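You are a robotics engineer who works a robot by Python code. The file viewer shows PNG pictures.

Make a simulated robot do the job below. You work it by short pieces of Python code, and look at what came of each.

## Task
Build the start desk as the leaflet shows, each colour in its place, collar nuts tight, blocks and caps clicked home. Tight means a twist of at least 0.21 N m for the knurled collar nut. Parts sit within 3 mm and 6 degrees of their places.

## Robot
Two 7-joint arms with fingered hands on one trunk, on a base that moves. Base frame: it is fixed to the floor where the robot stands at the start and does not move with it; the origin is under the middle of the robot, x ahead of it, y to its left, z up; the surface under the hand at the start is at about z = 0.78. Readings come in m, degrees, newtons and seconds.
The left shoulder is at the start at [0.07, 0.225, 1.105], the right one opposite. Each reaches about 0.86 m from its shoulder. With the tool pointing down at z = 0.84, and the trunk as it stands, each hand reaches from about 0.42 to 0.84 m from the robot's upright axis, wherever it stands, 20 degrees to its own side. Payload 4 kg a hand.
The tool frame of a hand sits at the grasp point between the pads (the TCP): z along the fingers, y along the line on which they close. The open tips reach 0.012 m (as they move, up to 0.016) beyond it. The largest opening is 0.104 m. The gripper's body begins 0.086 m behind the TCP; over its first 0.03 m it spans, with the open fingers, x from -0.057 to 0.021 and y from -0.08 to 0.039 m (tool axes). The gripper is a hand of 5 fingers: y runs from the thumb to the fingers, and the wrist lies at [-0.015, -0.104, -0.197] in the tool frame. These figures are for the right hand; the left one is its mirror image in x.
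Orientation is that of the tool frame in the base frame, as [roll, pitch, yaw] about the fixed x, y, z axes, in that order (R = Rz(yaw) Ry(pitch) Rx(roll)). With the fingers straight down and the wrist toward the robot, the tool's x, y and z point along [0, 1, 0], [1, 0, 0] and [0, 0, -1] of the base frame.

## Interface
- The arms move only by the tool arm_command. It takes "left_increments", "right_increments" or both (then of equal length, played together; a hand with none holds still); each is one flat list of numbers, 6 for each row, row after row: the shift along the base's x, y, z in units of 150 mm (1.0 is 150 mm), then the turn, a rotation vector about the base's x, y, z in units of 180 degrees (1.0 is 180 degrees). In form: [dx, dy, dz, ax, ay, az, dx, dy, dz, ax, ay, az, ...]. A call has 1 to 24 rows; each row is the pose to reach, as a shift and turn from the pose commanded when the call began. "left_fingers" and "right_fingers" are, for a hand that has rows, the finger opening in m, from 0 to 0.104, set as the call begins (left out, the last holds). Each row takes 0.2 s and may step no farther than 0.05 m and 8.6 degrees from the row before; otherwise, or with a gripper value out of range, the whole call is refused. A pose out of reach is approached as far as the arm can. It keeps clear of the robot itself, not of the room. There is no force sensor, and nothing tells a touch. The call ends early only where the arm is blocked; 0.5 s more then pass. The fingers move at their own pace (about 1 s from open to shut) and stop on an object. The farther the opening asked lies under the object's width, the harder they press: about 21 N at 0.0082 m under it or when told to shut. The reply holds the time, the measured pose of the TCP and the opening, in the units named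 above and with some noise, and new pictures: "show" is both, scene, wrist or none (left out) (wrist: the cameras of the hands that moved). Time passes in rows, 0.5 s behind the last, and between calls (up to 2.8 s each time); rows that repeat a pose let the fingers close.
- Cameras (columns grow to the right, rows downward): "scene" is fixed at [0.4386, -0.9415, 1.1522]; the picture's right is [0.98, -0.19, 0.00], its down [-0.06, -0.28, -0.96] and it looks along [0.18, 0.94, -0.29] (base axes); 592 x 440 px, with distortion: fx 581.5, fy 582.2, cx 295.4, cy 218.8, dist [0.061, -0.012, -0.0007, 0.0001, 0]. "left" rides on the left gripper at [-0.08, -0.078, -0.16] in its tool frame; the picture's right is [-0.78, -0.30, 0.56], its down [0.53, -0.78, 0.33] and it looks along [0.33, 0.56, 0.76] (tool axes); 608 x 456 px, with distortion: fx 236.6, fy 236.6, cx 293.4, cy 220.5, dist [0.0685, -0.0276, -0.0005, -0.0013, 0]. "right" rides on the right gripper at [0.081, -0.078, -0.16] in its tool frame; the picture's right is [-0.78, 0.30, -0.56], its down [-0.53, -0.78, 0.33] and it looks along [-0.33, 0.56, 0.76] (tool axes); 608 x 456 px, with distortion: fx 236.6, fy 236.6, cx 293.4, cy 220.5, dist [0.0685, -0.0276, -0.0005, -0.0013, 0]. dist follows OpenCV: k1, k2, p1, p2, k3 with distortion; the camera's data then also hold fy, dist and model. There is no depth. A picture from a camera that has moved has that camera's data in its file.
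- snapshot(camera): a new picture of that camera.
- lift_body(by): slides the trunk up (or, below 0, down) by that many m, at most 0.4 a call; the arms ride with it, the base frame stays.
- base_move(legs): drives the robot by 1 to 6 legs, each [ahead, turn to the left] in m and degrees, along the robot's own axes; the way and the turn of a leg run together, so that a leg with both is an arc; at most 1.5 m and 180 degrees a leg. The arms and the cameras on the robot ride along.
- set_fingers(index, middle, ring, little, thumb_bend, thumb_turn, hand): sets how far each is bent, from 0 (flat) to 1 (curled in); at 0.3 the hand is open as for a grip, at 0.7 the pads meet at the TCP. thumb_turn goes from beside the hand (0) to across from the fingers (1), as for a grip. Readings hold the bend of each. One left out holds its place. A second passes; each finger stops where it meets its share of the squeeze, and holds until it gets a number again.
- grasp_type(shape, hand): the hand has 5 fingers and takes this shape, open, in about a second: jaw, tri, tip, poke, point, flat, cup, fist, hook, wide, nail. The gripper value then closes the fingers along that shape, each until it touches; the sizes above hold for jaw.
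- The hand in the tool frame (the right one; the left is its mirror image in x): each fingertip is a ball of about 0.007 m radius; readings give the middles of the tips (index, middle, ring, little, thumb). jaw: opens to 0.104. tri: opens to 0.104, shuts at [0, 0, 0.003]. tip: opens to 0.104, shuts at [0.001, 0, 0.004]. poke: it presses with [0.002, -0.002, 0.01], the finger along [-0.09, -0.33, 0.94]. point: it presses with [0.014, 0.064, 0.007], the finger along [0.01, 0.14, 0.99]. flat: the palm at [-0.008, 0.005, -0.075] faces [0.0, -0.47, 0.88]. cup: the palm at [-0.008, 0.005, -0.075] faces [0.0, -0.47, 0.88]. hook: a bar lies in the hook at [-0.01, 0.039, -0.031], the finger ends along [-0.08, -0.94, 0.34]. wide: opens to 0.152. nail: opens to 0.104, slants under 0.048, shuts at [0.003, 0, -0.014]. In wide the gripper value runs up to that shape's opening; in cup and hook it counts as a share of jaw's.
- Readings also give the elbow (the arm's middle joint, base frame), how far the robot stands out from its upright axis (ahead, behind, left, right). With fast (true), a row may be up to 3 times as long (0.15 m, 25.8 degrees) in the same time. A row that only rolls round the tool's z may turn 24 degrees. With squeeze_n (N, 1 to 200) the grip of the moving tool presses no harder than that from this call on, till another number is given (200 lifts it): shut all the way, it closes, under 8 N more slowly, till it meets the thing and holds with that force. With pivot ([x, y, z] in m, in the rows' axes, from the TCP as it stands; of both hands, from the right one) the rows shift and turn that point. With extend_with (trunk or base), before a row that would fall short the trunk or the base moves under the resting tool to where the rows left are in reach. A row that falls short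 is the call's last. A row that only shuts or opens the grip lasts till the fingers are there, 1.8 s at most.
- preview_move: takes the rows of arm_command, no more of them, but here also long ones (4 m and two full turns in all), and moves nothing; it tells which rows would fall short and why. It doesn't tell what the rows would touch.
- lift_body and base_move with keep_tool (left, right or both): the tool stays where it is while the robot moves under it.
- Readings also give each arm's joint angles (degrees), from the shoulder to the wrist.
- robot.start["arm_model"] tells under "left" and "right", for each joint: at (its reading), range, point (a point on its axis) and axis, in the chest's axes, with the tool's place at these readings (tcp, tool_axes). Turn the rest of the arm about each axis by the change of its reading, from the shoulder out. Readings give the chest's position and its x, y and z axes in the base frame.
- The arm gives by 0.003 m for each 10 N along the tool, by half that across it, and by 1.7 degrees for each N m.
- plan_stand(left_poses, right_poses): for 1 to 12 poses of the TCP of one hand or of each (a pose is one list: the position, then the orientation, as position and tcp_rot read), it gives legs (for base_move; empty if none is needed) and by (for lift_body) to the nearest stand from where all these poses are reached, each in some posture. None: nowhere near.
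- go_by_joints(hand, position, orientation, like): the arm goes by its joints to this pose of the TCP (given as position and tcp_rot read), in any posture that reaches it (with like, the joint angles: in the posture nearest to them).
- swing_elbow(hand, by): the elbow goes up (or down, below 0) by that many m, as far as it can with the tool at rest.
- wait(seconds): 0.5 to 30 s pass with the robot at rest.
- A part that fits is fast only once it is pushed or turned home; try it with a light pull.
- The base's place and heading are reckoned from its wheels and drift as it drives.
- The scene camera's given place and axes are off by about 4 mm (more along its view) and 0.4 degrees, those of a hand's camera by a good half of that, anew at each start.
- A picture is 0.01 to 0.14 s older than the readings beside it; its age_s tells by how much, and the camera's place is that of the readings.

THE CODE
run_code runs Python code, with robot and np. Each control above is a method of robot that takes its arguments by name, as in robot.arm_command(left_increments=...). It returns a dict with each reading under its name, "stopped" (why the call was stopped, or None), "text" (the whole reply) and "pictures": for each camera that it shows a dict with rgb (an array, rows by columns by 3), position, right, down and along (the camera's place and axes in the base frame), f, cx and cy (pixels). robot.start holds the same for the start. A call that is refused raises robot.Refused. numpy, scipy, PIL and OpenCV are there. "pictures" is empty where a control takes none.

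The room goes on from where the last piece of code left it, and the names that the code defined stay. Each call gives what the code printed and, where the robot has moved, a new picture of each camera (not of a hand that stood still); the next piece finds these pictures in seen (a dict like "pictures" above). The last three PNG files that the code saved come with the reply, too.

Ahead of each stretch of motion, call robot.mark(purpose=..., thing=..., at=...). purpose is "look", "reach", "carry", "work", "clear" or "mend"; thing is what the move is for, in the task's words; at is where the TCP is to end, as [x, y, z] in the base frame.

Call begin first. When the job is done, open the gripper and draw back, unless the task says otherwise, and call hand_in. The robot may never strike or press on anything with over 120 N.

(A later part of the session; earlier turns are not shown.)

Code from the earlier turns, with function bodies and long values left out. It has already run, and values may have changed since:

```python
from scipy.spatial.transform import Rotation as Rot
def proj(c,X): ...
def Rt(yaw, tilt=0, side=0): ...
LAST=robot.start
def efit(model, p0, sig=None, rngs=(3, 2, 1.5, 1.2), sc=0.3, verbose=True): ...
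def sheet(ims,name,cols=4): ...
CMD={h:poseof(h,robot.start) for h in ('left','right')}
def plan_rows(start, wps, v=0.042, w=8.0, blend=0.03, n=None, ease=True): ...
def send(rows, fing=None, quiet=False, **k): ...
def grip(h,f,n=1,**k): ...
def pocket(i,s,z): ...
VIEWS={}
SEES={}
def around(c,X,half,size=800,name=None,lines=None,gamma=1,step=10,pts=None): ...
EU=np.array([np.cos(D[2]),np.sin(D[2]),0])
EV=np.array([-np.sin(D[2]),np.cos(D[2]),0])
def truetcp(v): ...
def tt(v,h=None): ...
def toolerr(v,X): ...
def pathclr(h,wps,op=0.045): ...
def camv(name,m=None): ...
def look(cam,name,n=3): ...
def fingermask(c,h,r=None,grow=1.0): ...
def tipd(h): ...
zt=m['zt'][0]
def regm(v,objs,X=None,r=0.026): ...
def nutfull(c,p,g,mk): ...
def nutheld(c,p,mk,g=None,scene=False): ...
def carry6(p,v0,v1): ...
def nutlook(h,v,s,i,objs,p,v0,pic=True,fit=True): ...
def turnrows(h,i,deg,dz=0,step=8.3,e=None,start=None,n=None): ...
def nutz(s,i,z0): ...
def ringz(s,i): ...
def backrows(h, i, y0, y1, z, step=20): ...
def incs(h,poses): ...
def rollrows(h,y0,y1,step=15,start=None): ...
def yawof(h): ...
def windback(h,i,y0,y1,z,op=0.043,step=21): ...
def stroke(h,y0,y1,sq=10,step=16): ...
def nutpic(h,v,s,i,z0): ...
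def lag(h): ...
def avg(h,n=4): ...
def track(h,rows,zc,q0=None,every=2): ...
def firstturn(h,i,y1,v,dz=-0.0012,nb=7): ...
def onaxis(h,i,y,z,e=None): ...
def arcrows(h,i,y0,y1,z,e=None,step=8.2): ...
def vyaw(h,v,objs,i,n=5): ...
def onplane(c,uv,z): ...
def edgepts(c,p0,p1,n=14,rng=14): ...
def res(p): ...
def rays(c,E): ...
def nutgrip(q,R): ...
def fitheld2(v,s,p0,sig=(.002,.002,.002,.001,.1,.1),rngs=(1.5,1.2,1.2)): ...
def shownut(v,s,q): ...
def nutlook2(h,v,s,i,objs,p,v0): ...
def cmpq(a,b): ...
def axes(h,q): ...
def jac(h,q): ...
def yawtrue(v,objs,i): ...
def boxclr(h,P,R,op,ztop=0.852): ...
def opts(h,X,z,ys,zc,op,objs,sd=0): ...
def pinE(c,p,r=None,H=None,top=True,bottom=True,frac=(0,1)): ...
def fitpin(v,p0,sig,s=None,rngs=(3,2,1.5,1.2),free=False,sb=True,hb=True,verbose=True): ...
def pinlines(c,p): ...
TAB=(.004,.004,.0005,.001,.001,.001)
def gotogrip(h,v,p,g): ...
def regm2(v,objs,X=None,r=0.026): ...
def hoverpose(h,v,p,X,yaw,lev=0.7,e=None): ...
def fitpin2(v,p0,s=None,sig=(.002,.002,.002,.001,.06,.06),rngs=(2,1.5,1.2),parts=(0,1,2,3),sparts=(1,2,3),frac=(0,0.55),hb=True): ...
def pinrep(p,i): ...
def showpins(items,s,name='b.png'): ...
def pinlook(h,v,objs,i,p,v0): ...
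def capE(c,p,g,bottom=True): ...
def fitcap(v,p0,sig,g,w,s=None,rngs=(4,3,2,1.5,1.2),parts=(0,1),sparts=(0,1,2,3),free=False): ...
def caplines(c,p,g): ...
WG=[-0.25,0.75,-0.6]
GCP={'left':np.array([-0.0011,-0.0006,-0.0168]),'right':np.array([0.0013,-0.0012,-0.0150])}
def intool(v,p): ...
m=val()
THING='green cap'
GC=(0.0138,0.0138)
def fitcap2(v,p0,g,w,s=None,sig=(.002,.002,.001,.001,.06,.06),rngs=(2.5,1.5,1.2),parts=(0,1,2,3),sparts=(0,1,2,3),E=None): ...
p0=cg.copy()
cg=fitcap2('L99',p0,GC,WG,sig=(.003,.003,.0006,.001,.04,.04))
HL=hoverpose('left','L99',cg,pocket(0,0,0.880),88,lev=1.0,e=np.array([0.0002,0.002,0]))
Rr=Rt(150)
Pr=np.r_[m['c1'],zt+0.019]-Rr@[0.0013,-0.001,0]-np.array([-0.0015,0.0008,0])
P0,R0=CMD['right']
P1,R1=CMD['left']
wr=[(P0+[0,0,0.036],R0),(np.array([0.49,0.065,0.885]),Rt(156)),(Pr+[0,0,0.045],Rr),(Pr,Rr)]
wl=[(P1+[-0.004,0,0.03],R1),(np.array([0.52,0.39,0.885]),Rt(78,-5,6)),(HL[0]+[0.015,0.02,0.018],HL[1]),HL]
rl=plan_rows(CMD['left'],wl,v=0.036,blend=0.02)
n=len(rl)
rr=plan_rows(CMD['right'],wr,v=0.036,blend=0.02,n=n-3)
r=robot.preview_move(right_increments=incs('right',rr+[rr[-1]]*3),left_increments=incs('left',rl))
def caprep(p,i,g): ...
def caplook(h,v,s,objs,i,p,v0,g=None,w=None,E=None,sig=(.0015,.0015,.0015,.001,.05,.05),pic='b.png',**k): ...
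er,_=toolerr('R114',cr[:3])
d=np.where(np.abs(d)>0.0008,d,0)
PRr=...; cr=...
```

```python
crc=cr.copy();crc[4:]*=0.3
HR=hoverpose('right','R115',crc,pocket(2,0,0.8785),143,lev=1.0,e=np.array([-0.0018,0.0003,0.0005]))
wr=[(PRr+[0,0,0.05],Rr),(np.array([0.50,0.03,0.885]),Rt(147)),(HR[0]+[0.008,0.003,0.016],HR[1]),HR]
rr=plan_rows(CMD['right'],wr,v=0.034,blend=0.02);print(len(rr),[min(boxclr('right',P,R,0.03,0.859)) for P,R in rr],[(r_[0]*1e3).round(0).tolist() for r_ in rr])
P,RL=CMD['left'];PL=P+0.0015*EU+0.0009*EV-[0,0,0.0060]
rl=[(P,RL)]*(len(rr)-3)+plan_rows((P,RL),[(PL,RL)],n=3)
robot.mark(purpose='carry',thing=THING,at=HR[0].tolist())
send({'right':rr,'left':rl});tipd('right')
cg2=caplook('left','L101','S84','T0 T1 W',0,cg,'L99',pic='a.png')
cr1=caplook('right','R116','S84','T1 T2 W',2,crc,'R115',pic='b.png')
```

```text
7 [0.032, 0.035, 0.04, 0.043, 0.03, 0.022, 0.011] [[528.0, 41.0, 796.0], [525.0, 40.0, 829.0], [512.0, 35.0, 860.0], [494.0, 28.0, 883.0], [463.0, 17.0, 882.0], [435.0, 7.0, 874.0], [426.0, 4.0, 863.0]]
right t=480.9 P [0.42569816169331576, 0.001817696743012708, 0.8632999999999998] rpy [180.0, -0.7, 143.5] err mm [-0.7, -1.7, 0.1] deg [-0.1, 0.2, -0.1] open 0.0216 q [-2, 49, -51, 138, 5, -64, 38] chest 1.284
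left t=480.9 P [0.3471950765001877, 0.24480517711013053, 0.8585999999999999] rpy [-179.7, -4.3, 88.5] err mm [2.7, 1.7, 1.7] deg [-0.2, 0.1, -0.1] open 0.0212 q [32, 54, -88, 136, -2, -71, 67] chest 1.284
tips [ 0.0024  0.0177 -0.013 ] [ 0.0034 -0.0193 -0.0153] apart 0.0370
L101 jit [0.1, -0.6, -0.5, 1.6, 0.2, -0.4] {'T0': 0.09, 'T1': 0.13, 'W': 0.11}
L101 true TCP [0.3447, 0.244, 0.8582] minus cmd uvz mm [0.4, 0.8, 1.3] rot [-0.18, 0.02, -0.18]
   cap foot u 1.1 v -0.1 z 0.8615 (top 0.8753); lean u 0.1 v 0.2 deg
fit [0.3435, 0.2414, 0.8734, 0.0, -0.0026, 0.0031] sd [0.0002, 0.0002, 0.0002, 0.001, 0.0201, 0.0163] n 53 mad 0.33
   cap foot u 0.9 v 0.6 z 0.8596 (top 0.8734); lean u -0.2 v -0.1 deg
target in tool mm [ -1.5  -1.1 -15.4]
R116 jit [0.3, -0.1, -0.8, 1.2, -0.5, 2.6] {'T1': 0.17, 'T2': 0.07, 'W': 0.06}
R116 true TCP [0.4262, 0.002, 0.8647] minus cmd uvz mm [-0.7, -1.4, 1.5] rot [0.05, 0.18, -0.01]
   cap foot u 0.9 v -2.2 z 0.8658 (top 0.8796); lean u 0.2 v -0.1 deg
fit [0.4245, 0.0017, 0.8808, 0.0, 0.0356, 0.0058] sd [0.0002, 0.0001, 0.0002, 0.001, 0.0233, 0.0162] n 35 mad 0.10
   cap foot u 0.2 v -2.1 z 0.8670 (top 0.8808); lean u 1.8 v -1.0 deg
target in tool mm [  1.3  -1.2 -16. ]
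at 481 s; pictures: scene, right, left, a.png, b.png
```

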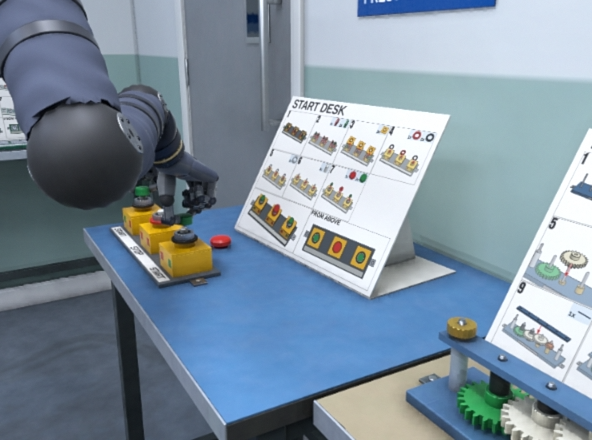

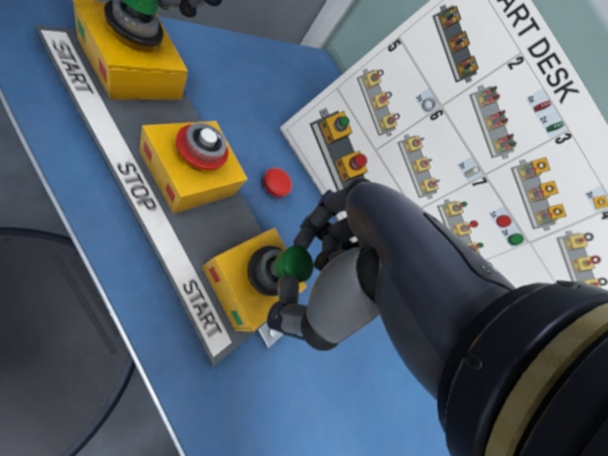

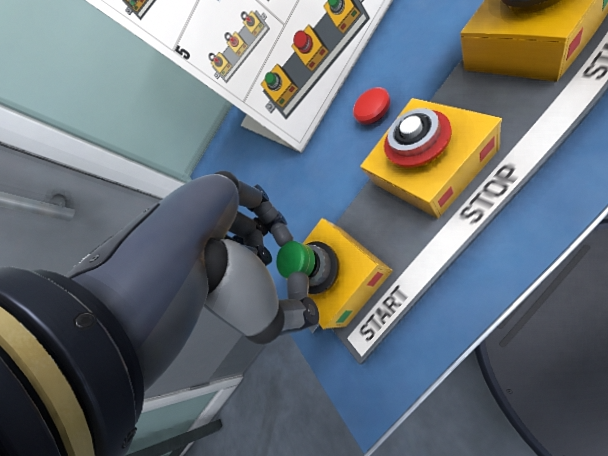

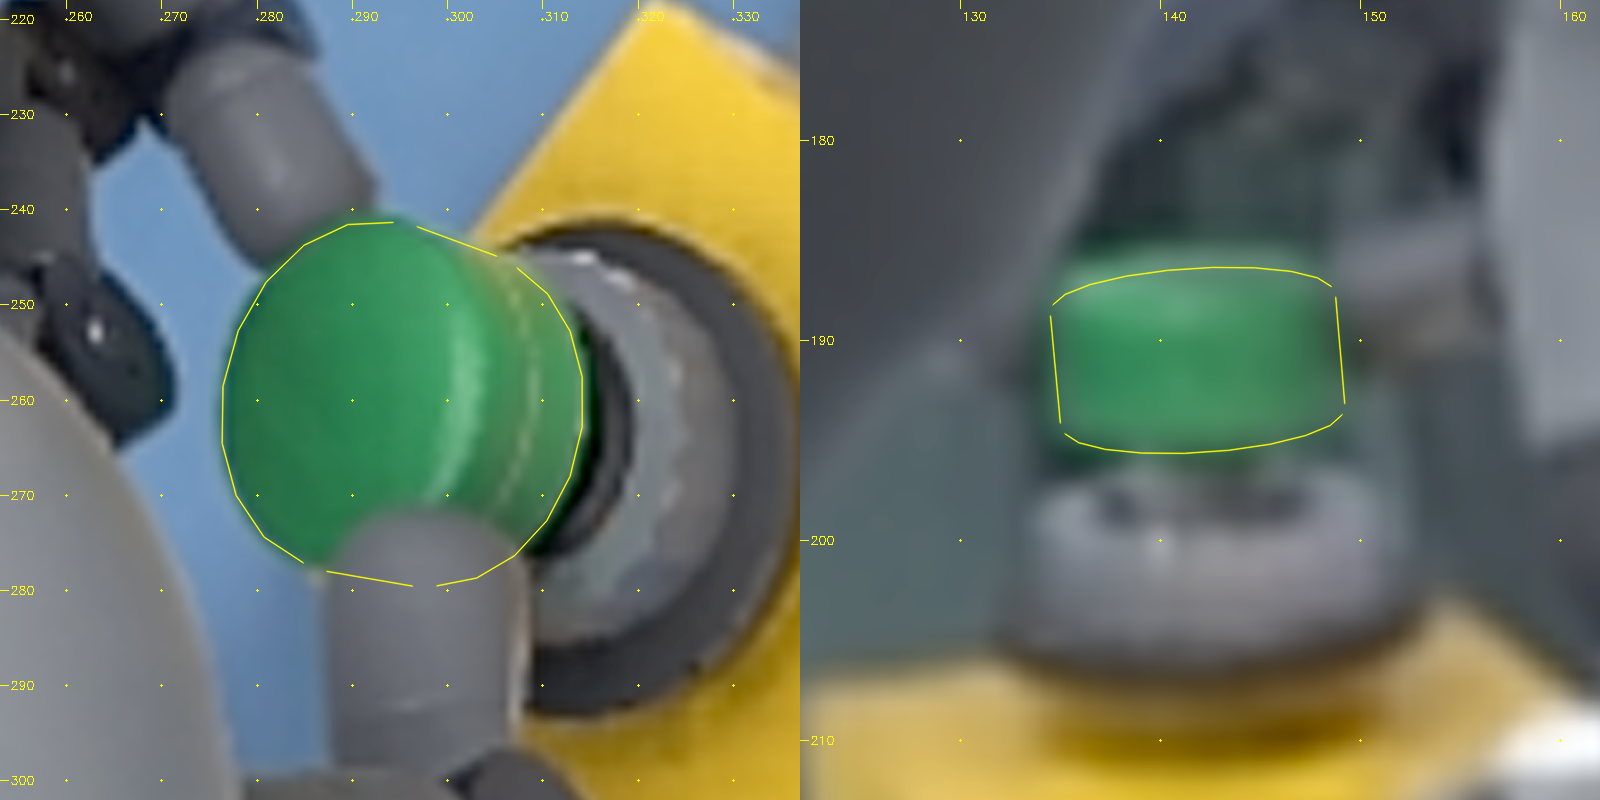

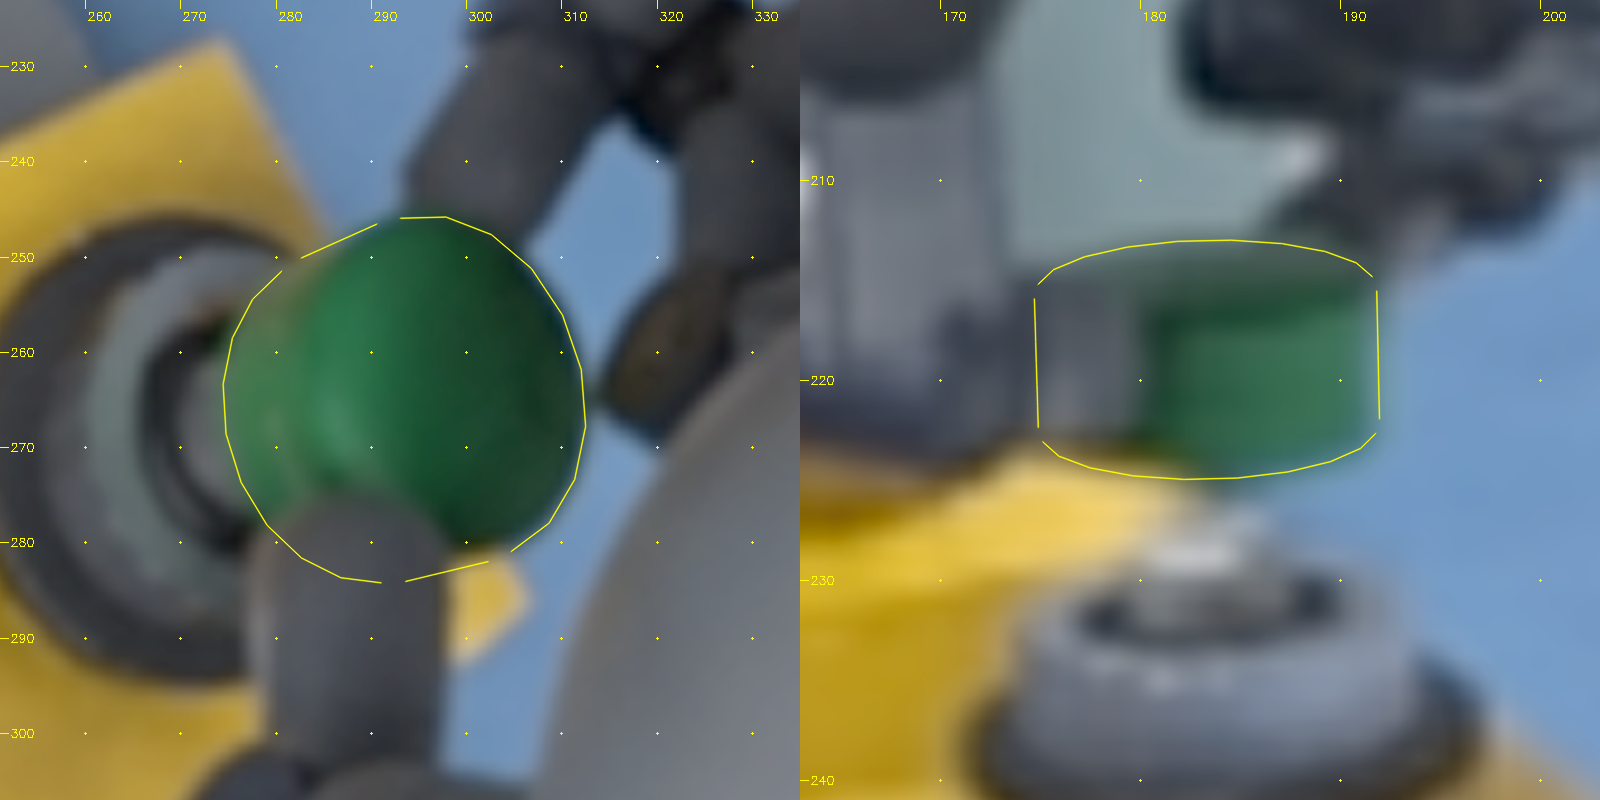

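```python
cg2[2]=0.8745;cr1[2]=0.8801;cr1[4:]*=0.4
P,RL=CMD['left'];PL=P-0.0010*EU-0.0002*EV
P,RR=CMD['right'];PRr=P-0.0004*EU+0.0017*EV
robot.mark(purpose='work',thing=THING,at=(PL-[0,0,0.005]).tolist())
send({'left':[(PL-[0,0,d],RL) for d in (0.0005,0.0025,0.0048)],'right':[(PRr-[0,0,d],RR) for d in (0.002,0.0045,0.0057)]});tipd('left')
cg3=caplook('left','L102','S85','T0 T1 W',0,cg2,'L101',pic='a.png')
cr2=caplook('right','R117','S85','T1 T2 W',2,cr1,'R116',pic='b.png')
```

```text
left t=482.1 P [0.3448803685758426, 0.24332797461048003, 0.8536999999999999] rpy [-179.8, -4.3, 88.5] err mm [1.3, 0.8, 1.6] deg [-0.2, 0.0, -0.1] open 0.021 q [31, 54, -88, 136, -3, -70, 67] chest 1.284
right t=482.1 P [0.42441996141931004, 0.004030433523457186, 0.8581999999999999] rpy [180.0, -0.7, 143.5] err mm [-1.1, -1.0, 0.7] deg [-0.1, 0.2, -0.1] open 0.0216 q [-2, 48, -52, 136, 4, -63, 38] chest 1.284
tips [-0.003   0.0158 -0.0147] [-0.0031 -0.0214 -0.014 ] apart 0.0372
L102 jit [0.0, 0.0, -0.4, 0.1, 0.1, 0.3] {'T0': 0.08, 'T1': 0.14, 'W': 0.1}
L102 true TCP [0.3434, 0.2434, 0.8526] minus cmd uvz mm [0.0, 0.8, 0.4] rot [-0.0, 0.07, -0.1]
   cap foot u -0.5 v 0.4 z 0.8550 (top 0.8688); lean u -0.2 v -0.3 deg
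fit [0.3426, 0.2406, 0.8673, -0.0, -0.0156, 0.0368] sd [0.0002, 0.0002, 0.0002, 0.001, 0.022, 0.0164] n 49 mad 0.38
   cap foot u 0.2 v 0.6 z 0.8535 (top 0.8673); lean u -1.5 v -1.7 deg
target in tool mm [ -1.6  -0.8 -14.9]
R117 jit [0.3, 1.2, -0.5, -1.7, -0.8, -0.7] {'T1': 0.19, 'T2': 0.12, 'W': 0.07}
R117 true TCP [0.4242, 0.0045, 0.8583] minus cmd uvz mm [-1.4, -0.1, 0.8] rot [-0.16, 0.26, -0.0]
   cap foot u -0.6 v 0.7 z 0.8599 (top 0.8737); lean u 0.9 v -0.2 deg
fit [0.4224, 0.0041, 0.8743, 0.0, 0.0189, 0.0289] sd [0.0002, 0.0001, 0.0002, 0.001, 0.0235, 0.0162] n 35 mad 0.14
   cap foot u -0.7 v 1.0 z 0.8605 (top 0.8743); lean u 0.5 v -1.9 deg
target in tool mm [  1.4  -1.4 -16. ]
at 482 s; pictures: scene, right, left, a.png, b.png
```

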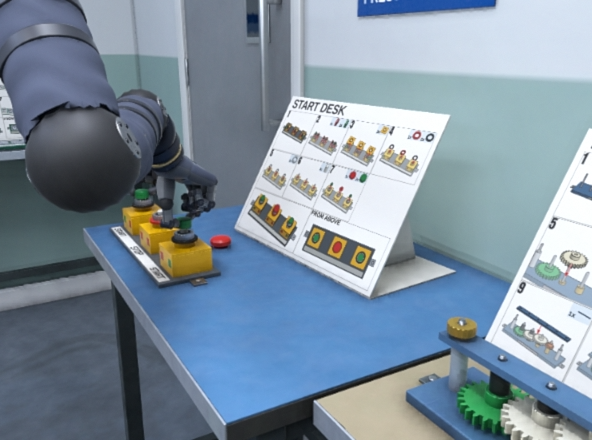

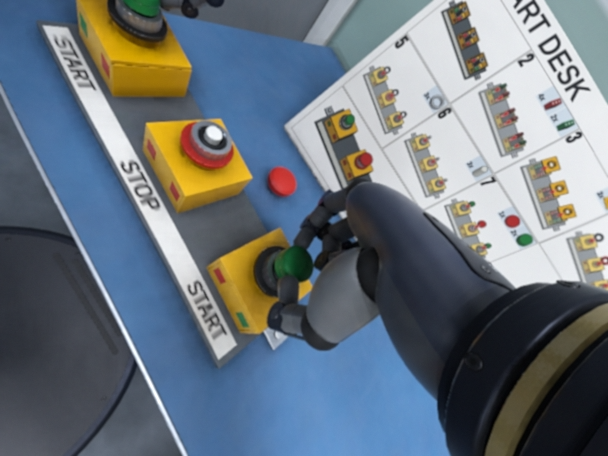

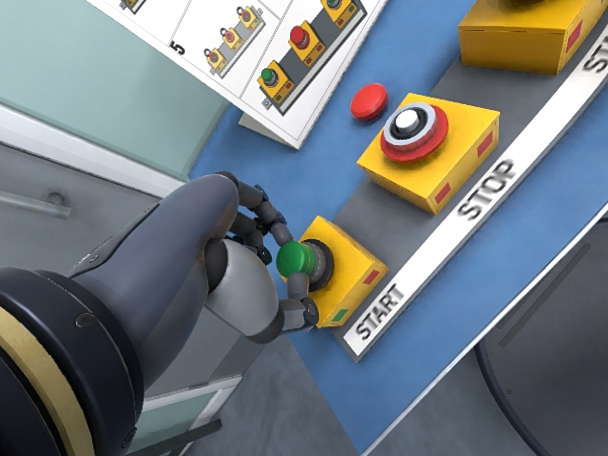

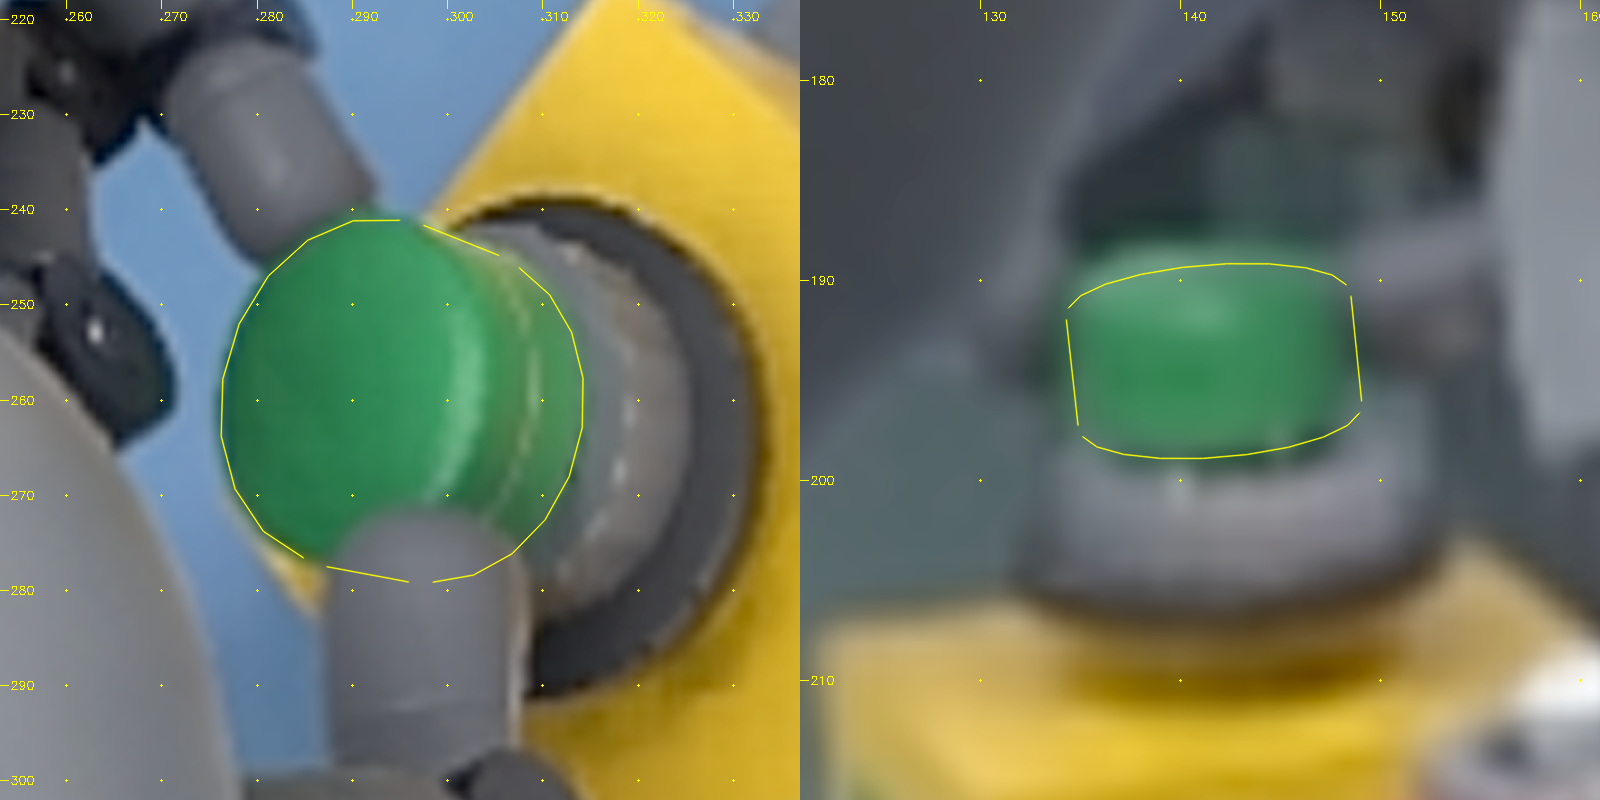

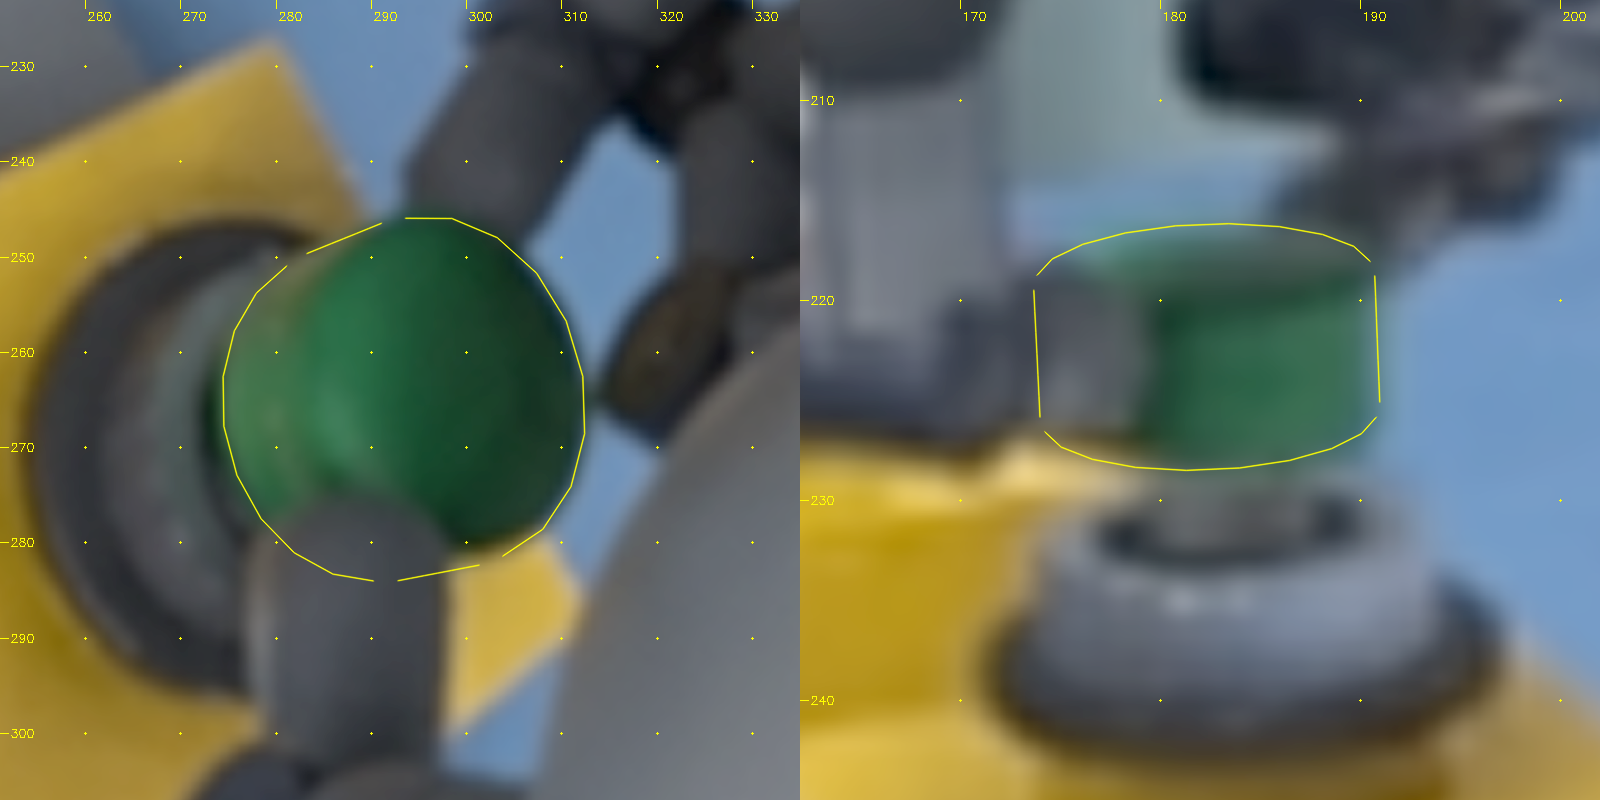

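```python
cr3=caplook('right','R118','S86','T1 T2 W',2,cr2,'R117')
print(SEES['R117'],SEES['L102'])
```

```text
R118 jit [0.3, 1.2, -0.5, -1.7, -0.7, -0.8] {'T1': 0.16, 'T2': 0.13, 'W': 0.08}
R118 true TCP [0.4242, 0.0045, 0.8583] minus cmd uvz mm [-1.4, -0.1, 0.9] rot [-0.17, 0.25, -0.01]
   cap foot u -0.7 v 1.0 z 0.8606 (top 0.8744); lean u 0.5 v -1.9 deg
fit [0.4224, 0.0039, 0.8742, 0.0, 0.0112, 0.0306] sd [0.0002, 0.0001, 0.0002, 0.001, 0.0245, 0.0156] n 37 mad 0.14
   cap foot u -0.7 v 0.9 z 0.8605 (top 0.8742); lean u 0.0 v -1.9 deg
target in tool mm [  1.3  -1.5 -15.9]
['T1', 'T2', 'W'] ['T0', 'T1', 'W']
at 482 s; pictures: b.png
```

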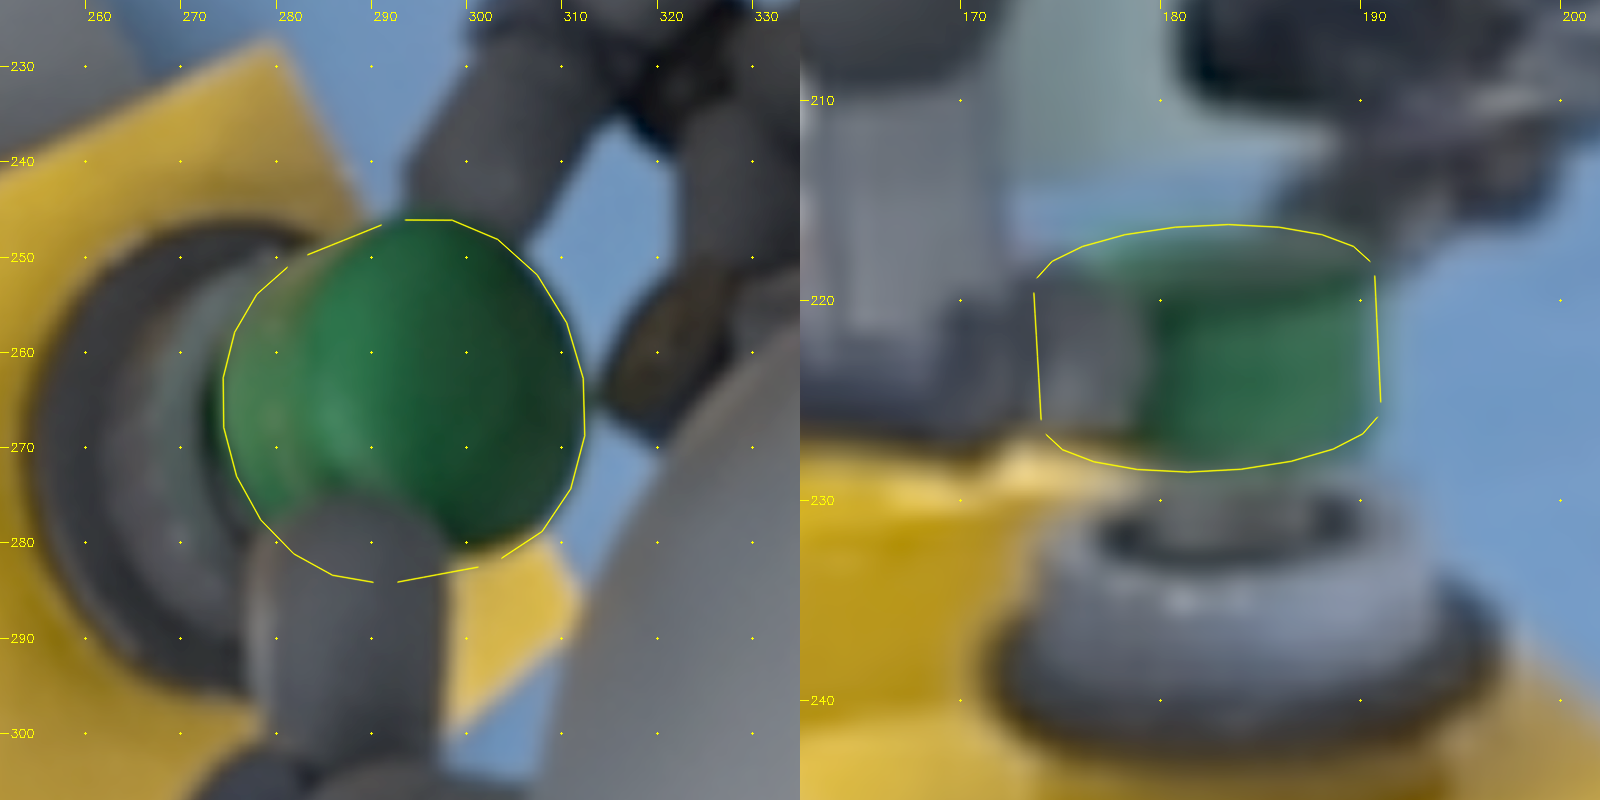

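```python
P0=CMD['right'][0].copy();P1=P0+0.0006*EU-0.0008*EV
robot.mark(purpose='carry',thing='green cap of the right box',at=(P1-[0,0,0.0052]).tolist())
send({'right':[(P1-[0,0,0.0005],RR),(P1-[0,0,0.0028],RR),(P1-[0,0,0.0052],RR)]})
cr4=caplook('right','R119','S87','T1 T2 W',2,cr3,'R118')
```

```text
right t=483.0 P [0.42441600936958473, 0.0036304530473049513, 0.8513999999999999] rpy [180.0, -0.7, 143.5] err mm [-1.9, -0.8, -0.9] deg [-0.1, 0.2, -0.1] open 0.0216 q [-2, 48, -52, 136, 4, -62, 38] chest 1.284
R119 jit [-0.2, 0.8, -0.1, -2.5, -0.1, 1.4] {'T1': 0.14, 'T2': 0.08, 'W': 0.07}
R119 true TCP [0.4245, 0.0047, 0.8528] minus cmd uvz mm [-1.7, 0.8, 0.5] rot [-0.17, 0.29, 0.01]
   cap foot u -0.3 v 0.9 z 0.8549 (top 0.8687); lean u 0.1 v -1.9 deg
fit [0.4227, 0.0041, 0.8692, -0.0, -0.0145, 0.0058] sd [0.0003, 0.0002, 0.0002, 0.001, 0.0284, 0.0184] n 28 mad 0.09
   cap foot u -0.2 v 0.5 z 0.8554 (top 0.8692); lean u -0.9 v -0.0 deg
target in tool mm [  1.3  -1.5 -16.3]
at 483 s; pictures: scene, right, b.png
```

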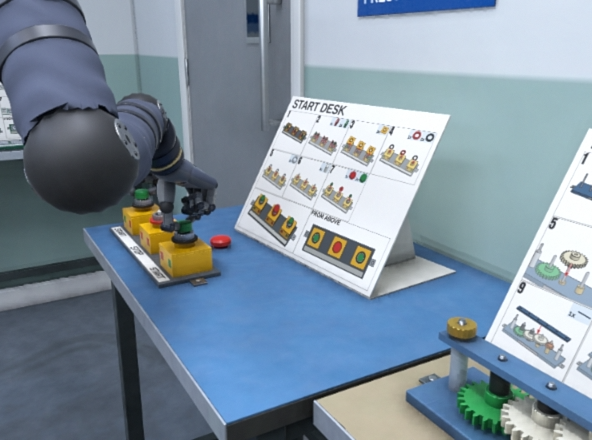

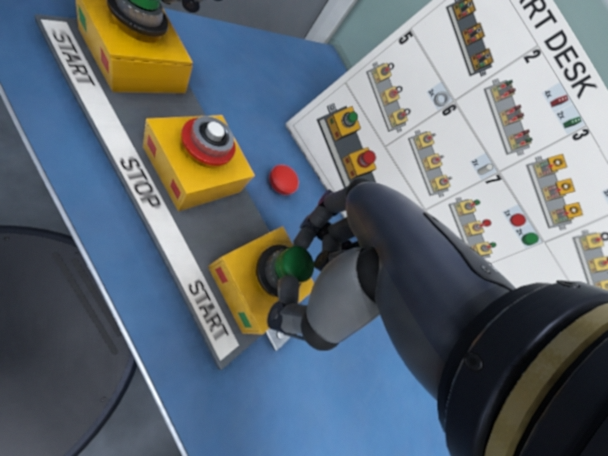

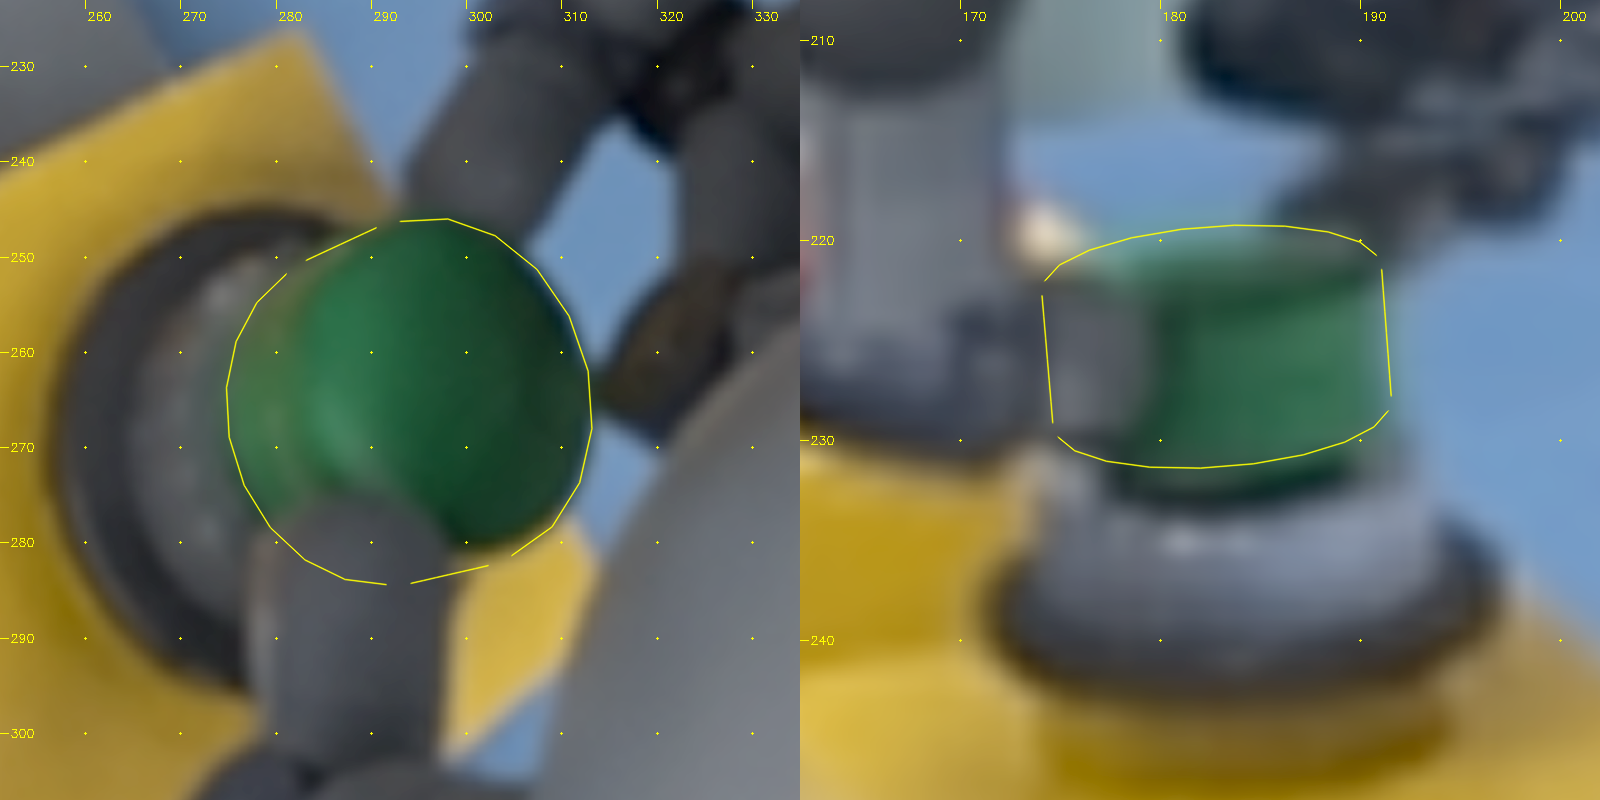

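```python
PL0=CMD['left'][0].copy();PR0=CMD['right'][0].copy();dz=lambda P,d:P+np.array([0,0,d])
robot.mark(purpose='work',thing='green caps, press home',at=dz(PR0,-0.008).tolist())
send({'left':[(dz(PL0,d),RL) for d in (0,-0.002,-0.004)],'right':[(dz(PR0,d),RR) for d in (0,-0.002,-0.004)]},{'left':0.0,'right':0.0},squeeze_n=14)
cg4=caplook('left','L103','S88','T0 T1 W',0,cg3,'L102',pic='a.png')
cr5=caplook('right','R120','S89','T1 T2 W',2,cr4,'R119')
```

```text
left t=484.0 P [0.3446754382756098, 0.2428299750401524, 0.8525999999999999] rpy [-179.9, -4.3, 88.5] err mm [1.1, 0.3, 4.5] deg [-0.2, -0.1, -0.1] open 0.0195 q [30, 54, -88, 135, -4, -70, 67] chest 1.285
right t=484.0 P [0.42433182244944784, 0.005231362964345213, 0.8500999999999999] rpy [179.9, -0.6, 143.6] err mm [-2.0, 0.8, 1.8] deg [-0.1, 0.1, 0.0] open 0.0205 q [-2, 48, -52, 135, 4, -62, 38] chest 1.285
L103 jit [0.4, 0.3, -0.1, 0.2, 0.8, 1.7] {'T0': 0.08, 'T1': 0.15, 'W': 0.12}
L103 true TCP [0.343, 0.2426, 0.8518] minus cmd uvz mm [-0.6, 0.2, 3.7] rot [-0.09, -0.14, -0.16]
   cap foot u -0.5 v -0.1 z 0.8528 (top 0.8666); lean u -1.7 v -1.6 deg
fit [0.3429, 0.2404, 0.866, -0.0, -0.0232, 0.0432] sd [0.0002, 0.0002, 0.0002, 0.001, 0.0217, 0.0157] n 47 mad 0.33
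   cap foot u 0.5 v 0.3 z 0.8522 (top 0.8660); lean u -2.1 v -1.9 deg
target in tool mm [ -1.1  -0.1 -14.3]
R120 jit [0.0, -0.0, -1.0, 0.6, -0.9, 0.8] {'T1': 0.19, 'T2': 0.06, 'W': 0.04}
R120 true TCP [0.4247, 0.0053, 0.8507] minus cmd uvz mm [-1.3, 1.3, 2.4] rot [0.03, 0.14, 0.02]
   cap foot u 0.2 v 1.0 z 0.8533 (top 0.8671); lean u -1.1 v -0.2 deg
fit [0.4228, 0.0033, 0.8668, 0.0, -0.0214, 0.0639] sd [0.0003, 0.0002, 0.0002, 0.001, 0.0275, 0.0225] n 37 mad 0.29
   cap foot u 0.1 v 0.4 z 0.8530 (top 0.8668); lean u -2.3 v -3.1 deg
target in tool mm [  0.5  -2.6 -16.1]
at 484 s; pictures: scene, a.png, b.png
```

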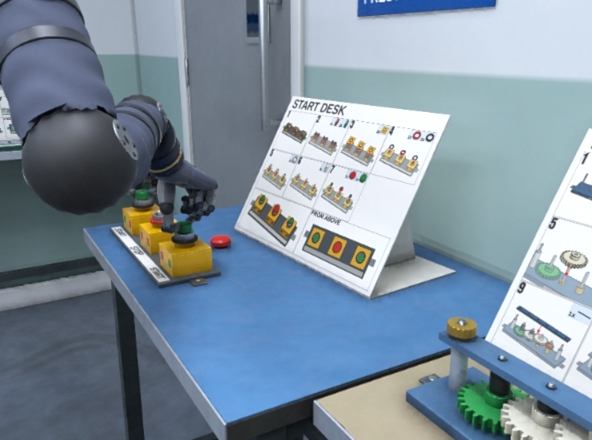

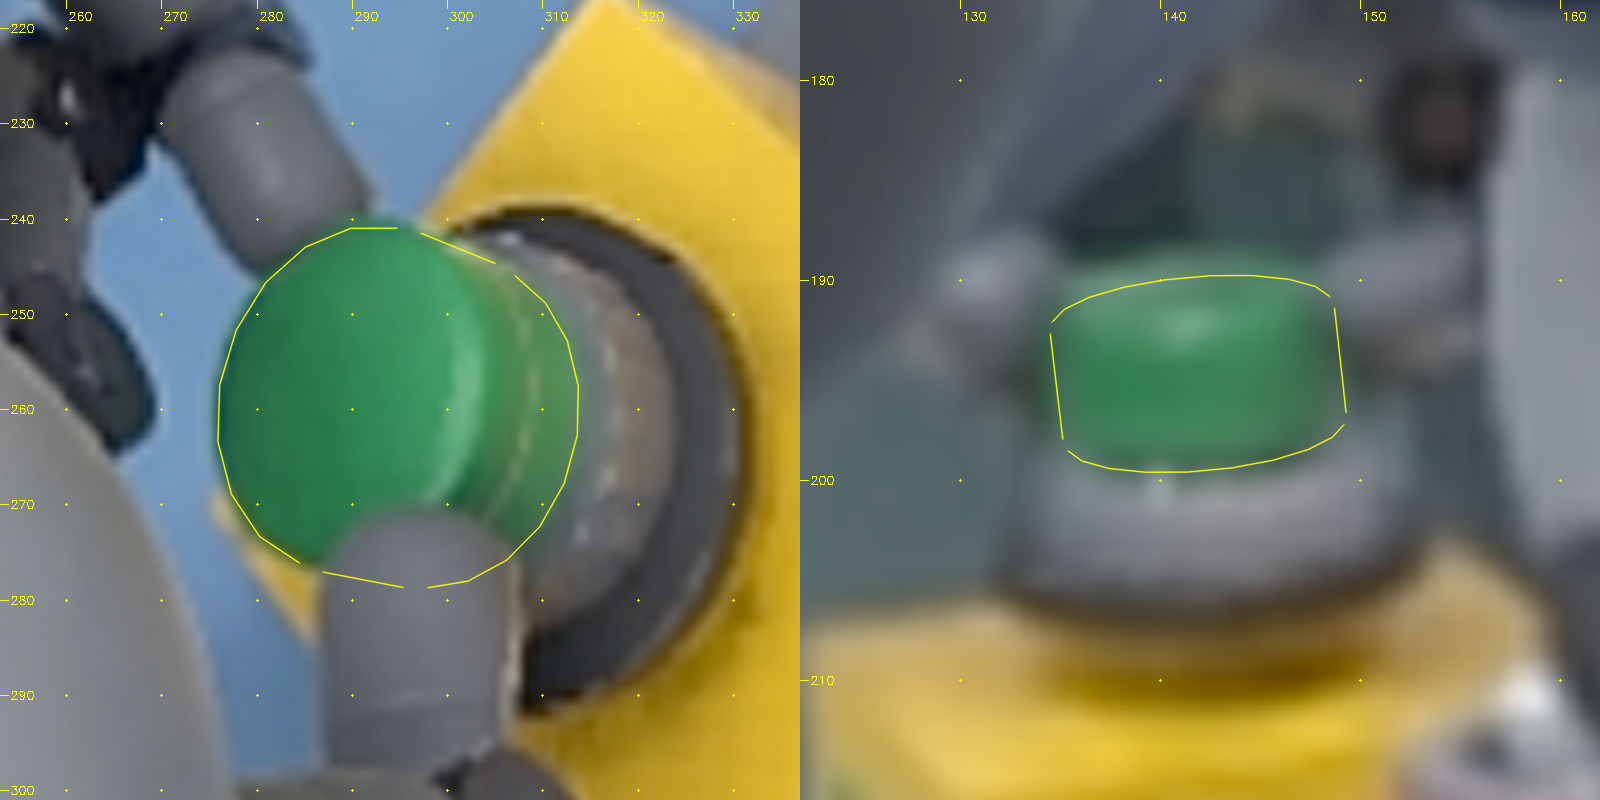

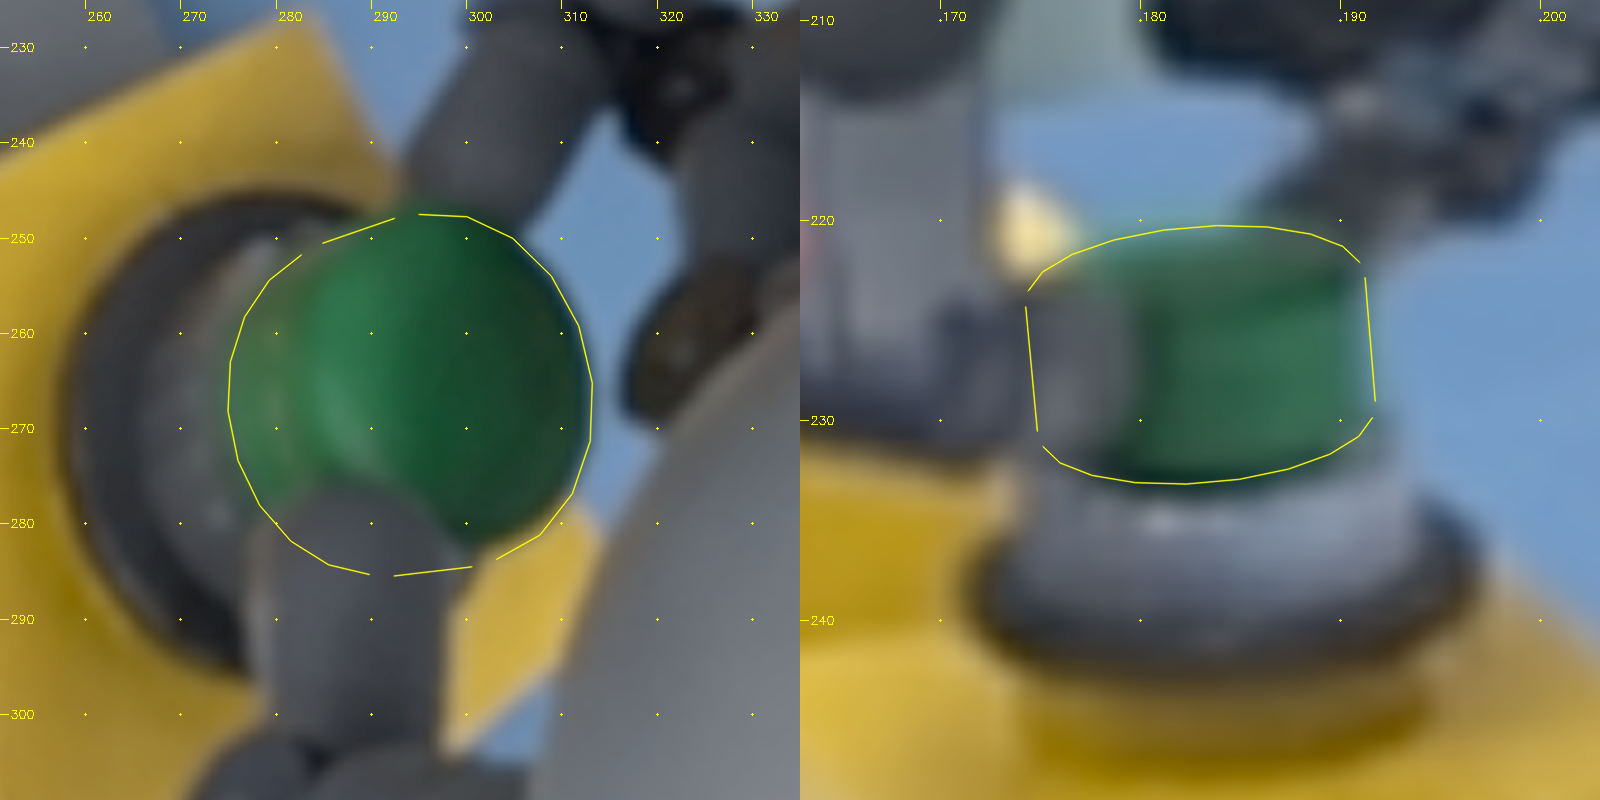

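```python
send({'left':[(dz(PL0,d),RL) for d in (-0.0058,-0.0075)],'right':[(dz(PR0,d),RR) for d in (-0.0063,-0.0085)]})
cg5=caplook('left','L104','S90','T0 T1 W',0,cg4,'L103',pic='a.png')
cr6=caplook('right','R121','S91','T1 T2 W',2,cr5,'R120')
print(LAST['left_fingertips'],LAST['right_fingertips'])
```

```text
left t=484.7 P [0.3441813907550074, 0.24343488581653738, 0.8512999999999998] rpy [179.9, -4.3, 88.4] err mm [0.6, 0.9, 6.7] deg [-0.2, -0.3, -0.2] open 0.0195 q [30, 54, -88, 135, -4, -69, 68] chest 1.285
right t=484.7 P [0.4246150115952296, 0.003528481903404248, 0.8482999999999999] rpy [179.8, -0.6, 143.6] err mm [-1.7, -0.9, 4.5] deg [-0.0, 0.0, 0.0] open 0.0208 q [-3, 48, -52, 135, 4, -61, 38] chest 1.285
L104 jit [0.2, 0.3, -0.7, -0.5, 0.8, 0.8] {'T0': 0.1, 'T1': 0.13, 'W': 0.14}
L104 true TCP [0.3433, 0.2432, 0.8504] minus cmd uvz mm [-0.1, 0.7, 5.8] rot [-0.24, -0.23, -0.23]
   cap foot u 0.9 v 0.8 z 0.8508 (top 0.8646); lean u -2.1 v -1.7 deg
fit [0.3431, 0.241, 0.8653, -0.0, -0.0066, 0.0129] sd [0.0002, 0.0002, 0.0002, 0.001, 0.02, 0.0157] n 48 mad 0.28
   cap foot u 0.6 v 0.5 z 0.8515 (top 0.8653); lean u -0.6 v -0.6 deg
target in tool mm [ -1.1  -0.1 -15. ]
R121 jit [0.3, 0.8, -0.8, -0.6, -0.8, 1.1] {'T1': 0.16, 'T2': 0.1, 'W': 0.06}
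R121 true TCP [0.425, 0.0047, 0.8495] minus cmd uvz mm [-1.1, 0.7, 5.8] rot [0.12, 0.06, 0.07]
   cap foot u 0.2 v -0.2 z 0.8519 (top 0.8656); lean u -2.4 v -3.1 deg
fit [0.4231, 0.0027, 0.8658, -0.0, -0.0089, 0.0965] sd [0.0002, 0.0002, 0.0002, 0.001, 0.0253, 0.0192] n 37 mad 0.20
   cap foot u 0.1 v 0.3 z 0.8521 (top 0.8658); lean u -2.3 v -5.1 deg
target in tool mm [  0.5  -2.7 -16.3]
[[-0.0026, 0.0166, -0.0131], [0.0072, -0.0027, -0.0594], [0.0255, -0.005, -0.0654], [0.0364, -0.0061, -0.0699], [-0.0014, -0.0202, -0.0139]] [[0.0026, 0.0172, -0.0138], [-0.0091, -0.0035, -0.0582], [-0.025, -0.0046, -0.0646], [-0.0371, -0.0053, -0.0699], [0.0019, -0.02, -0.0147]]
at 485 s; pictures: scene, a.png, b.png
```

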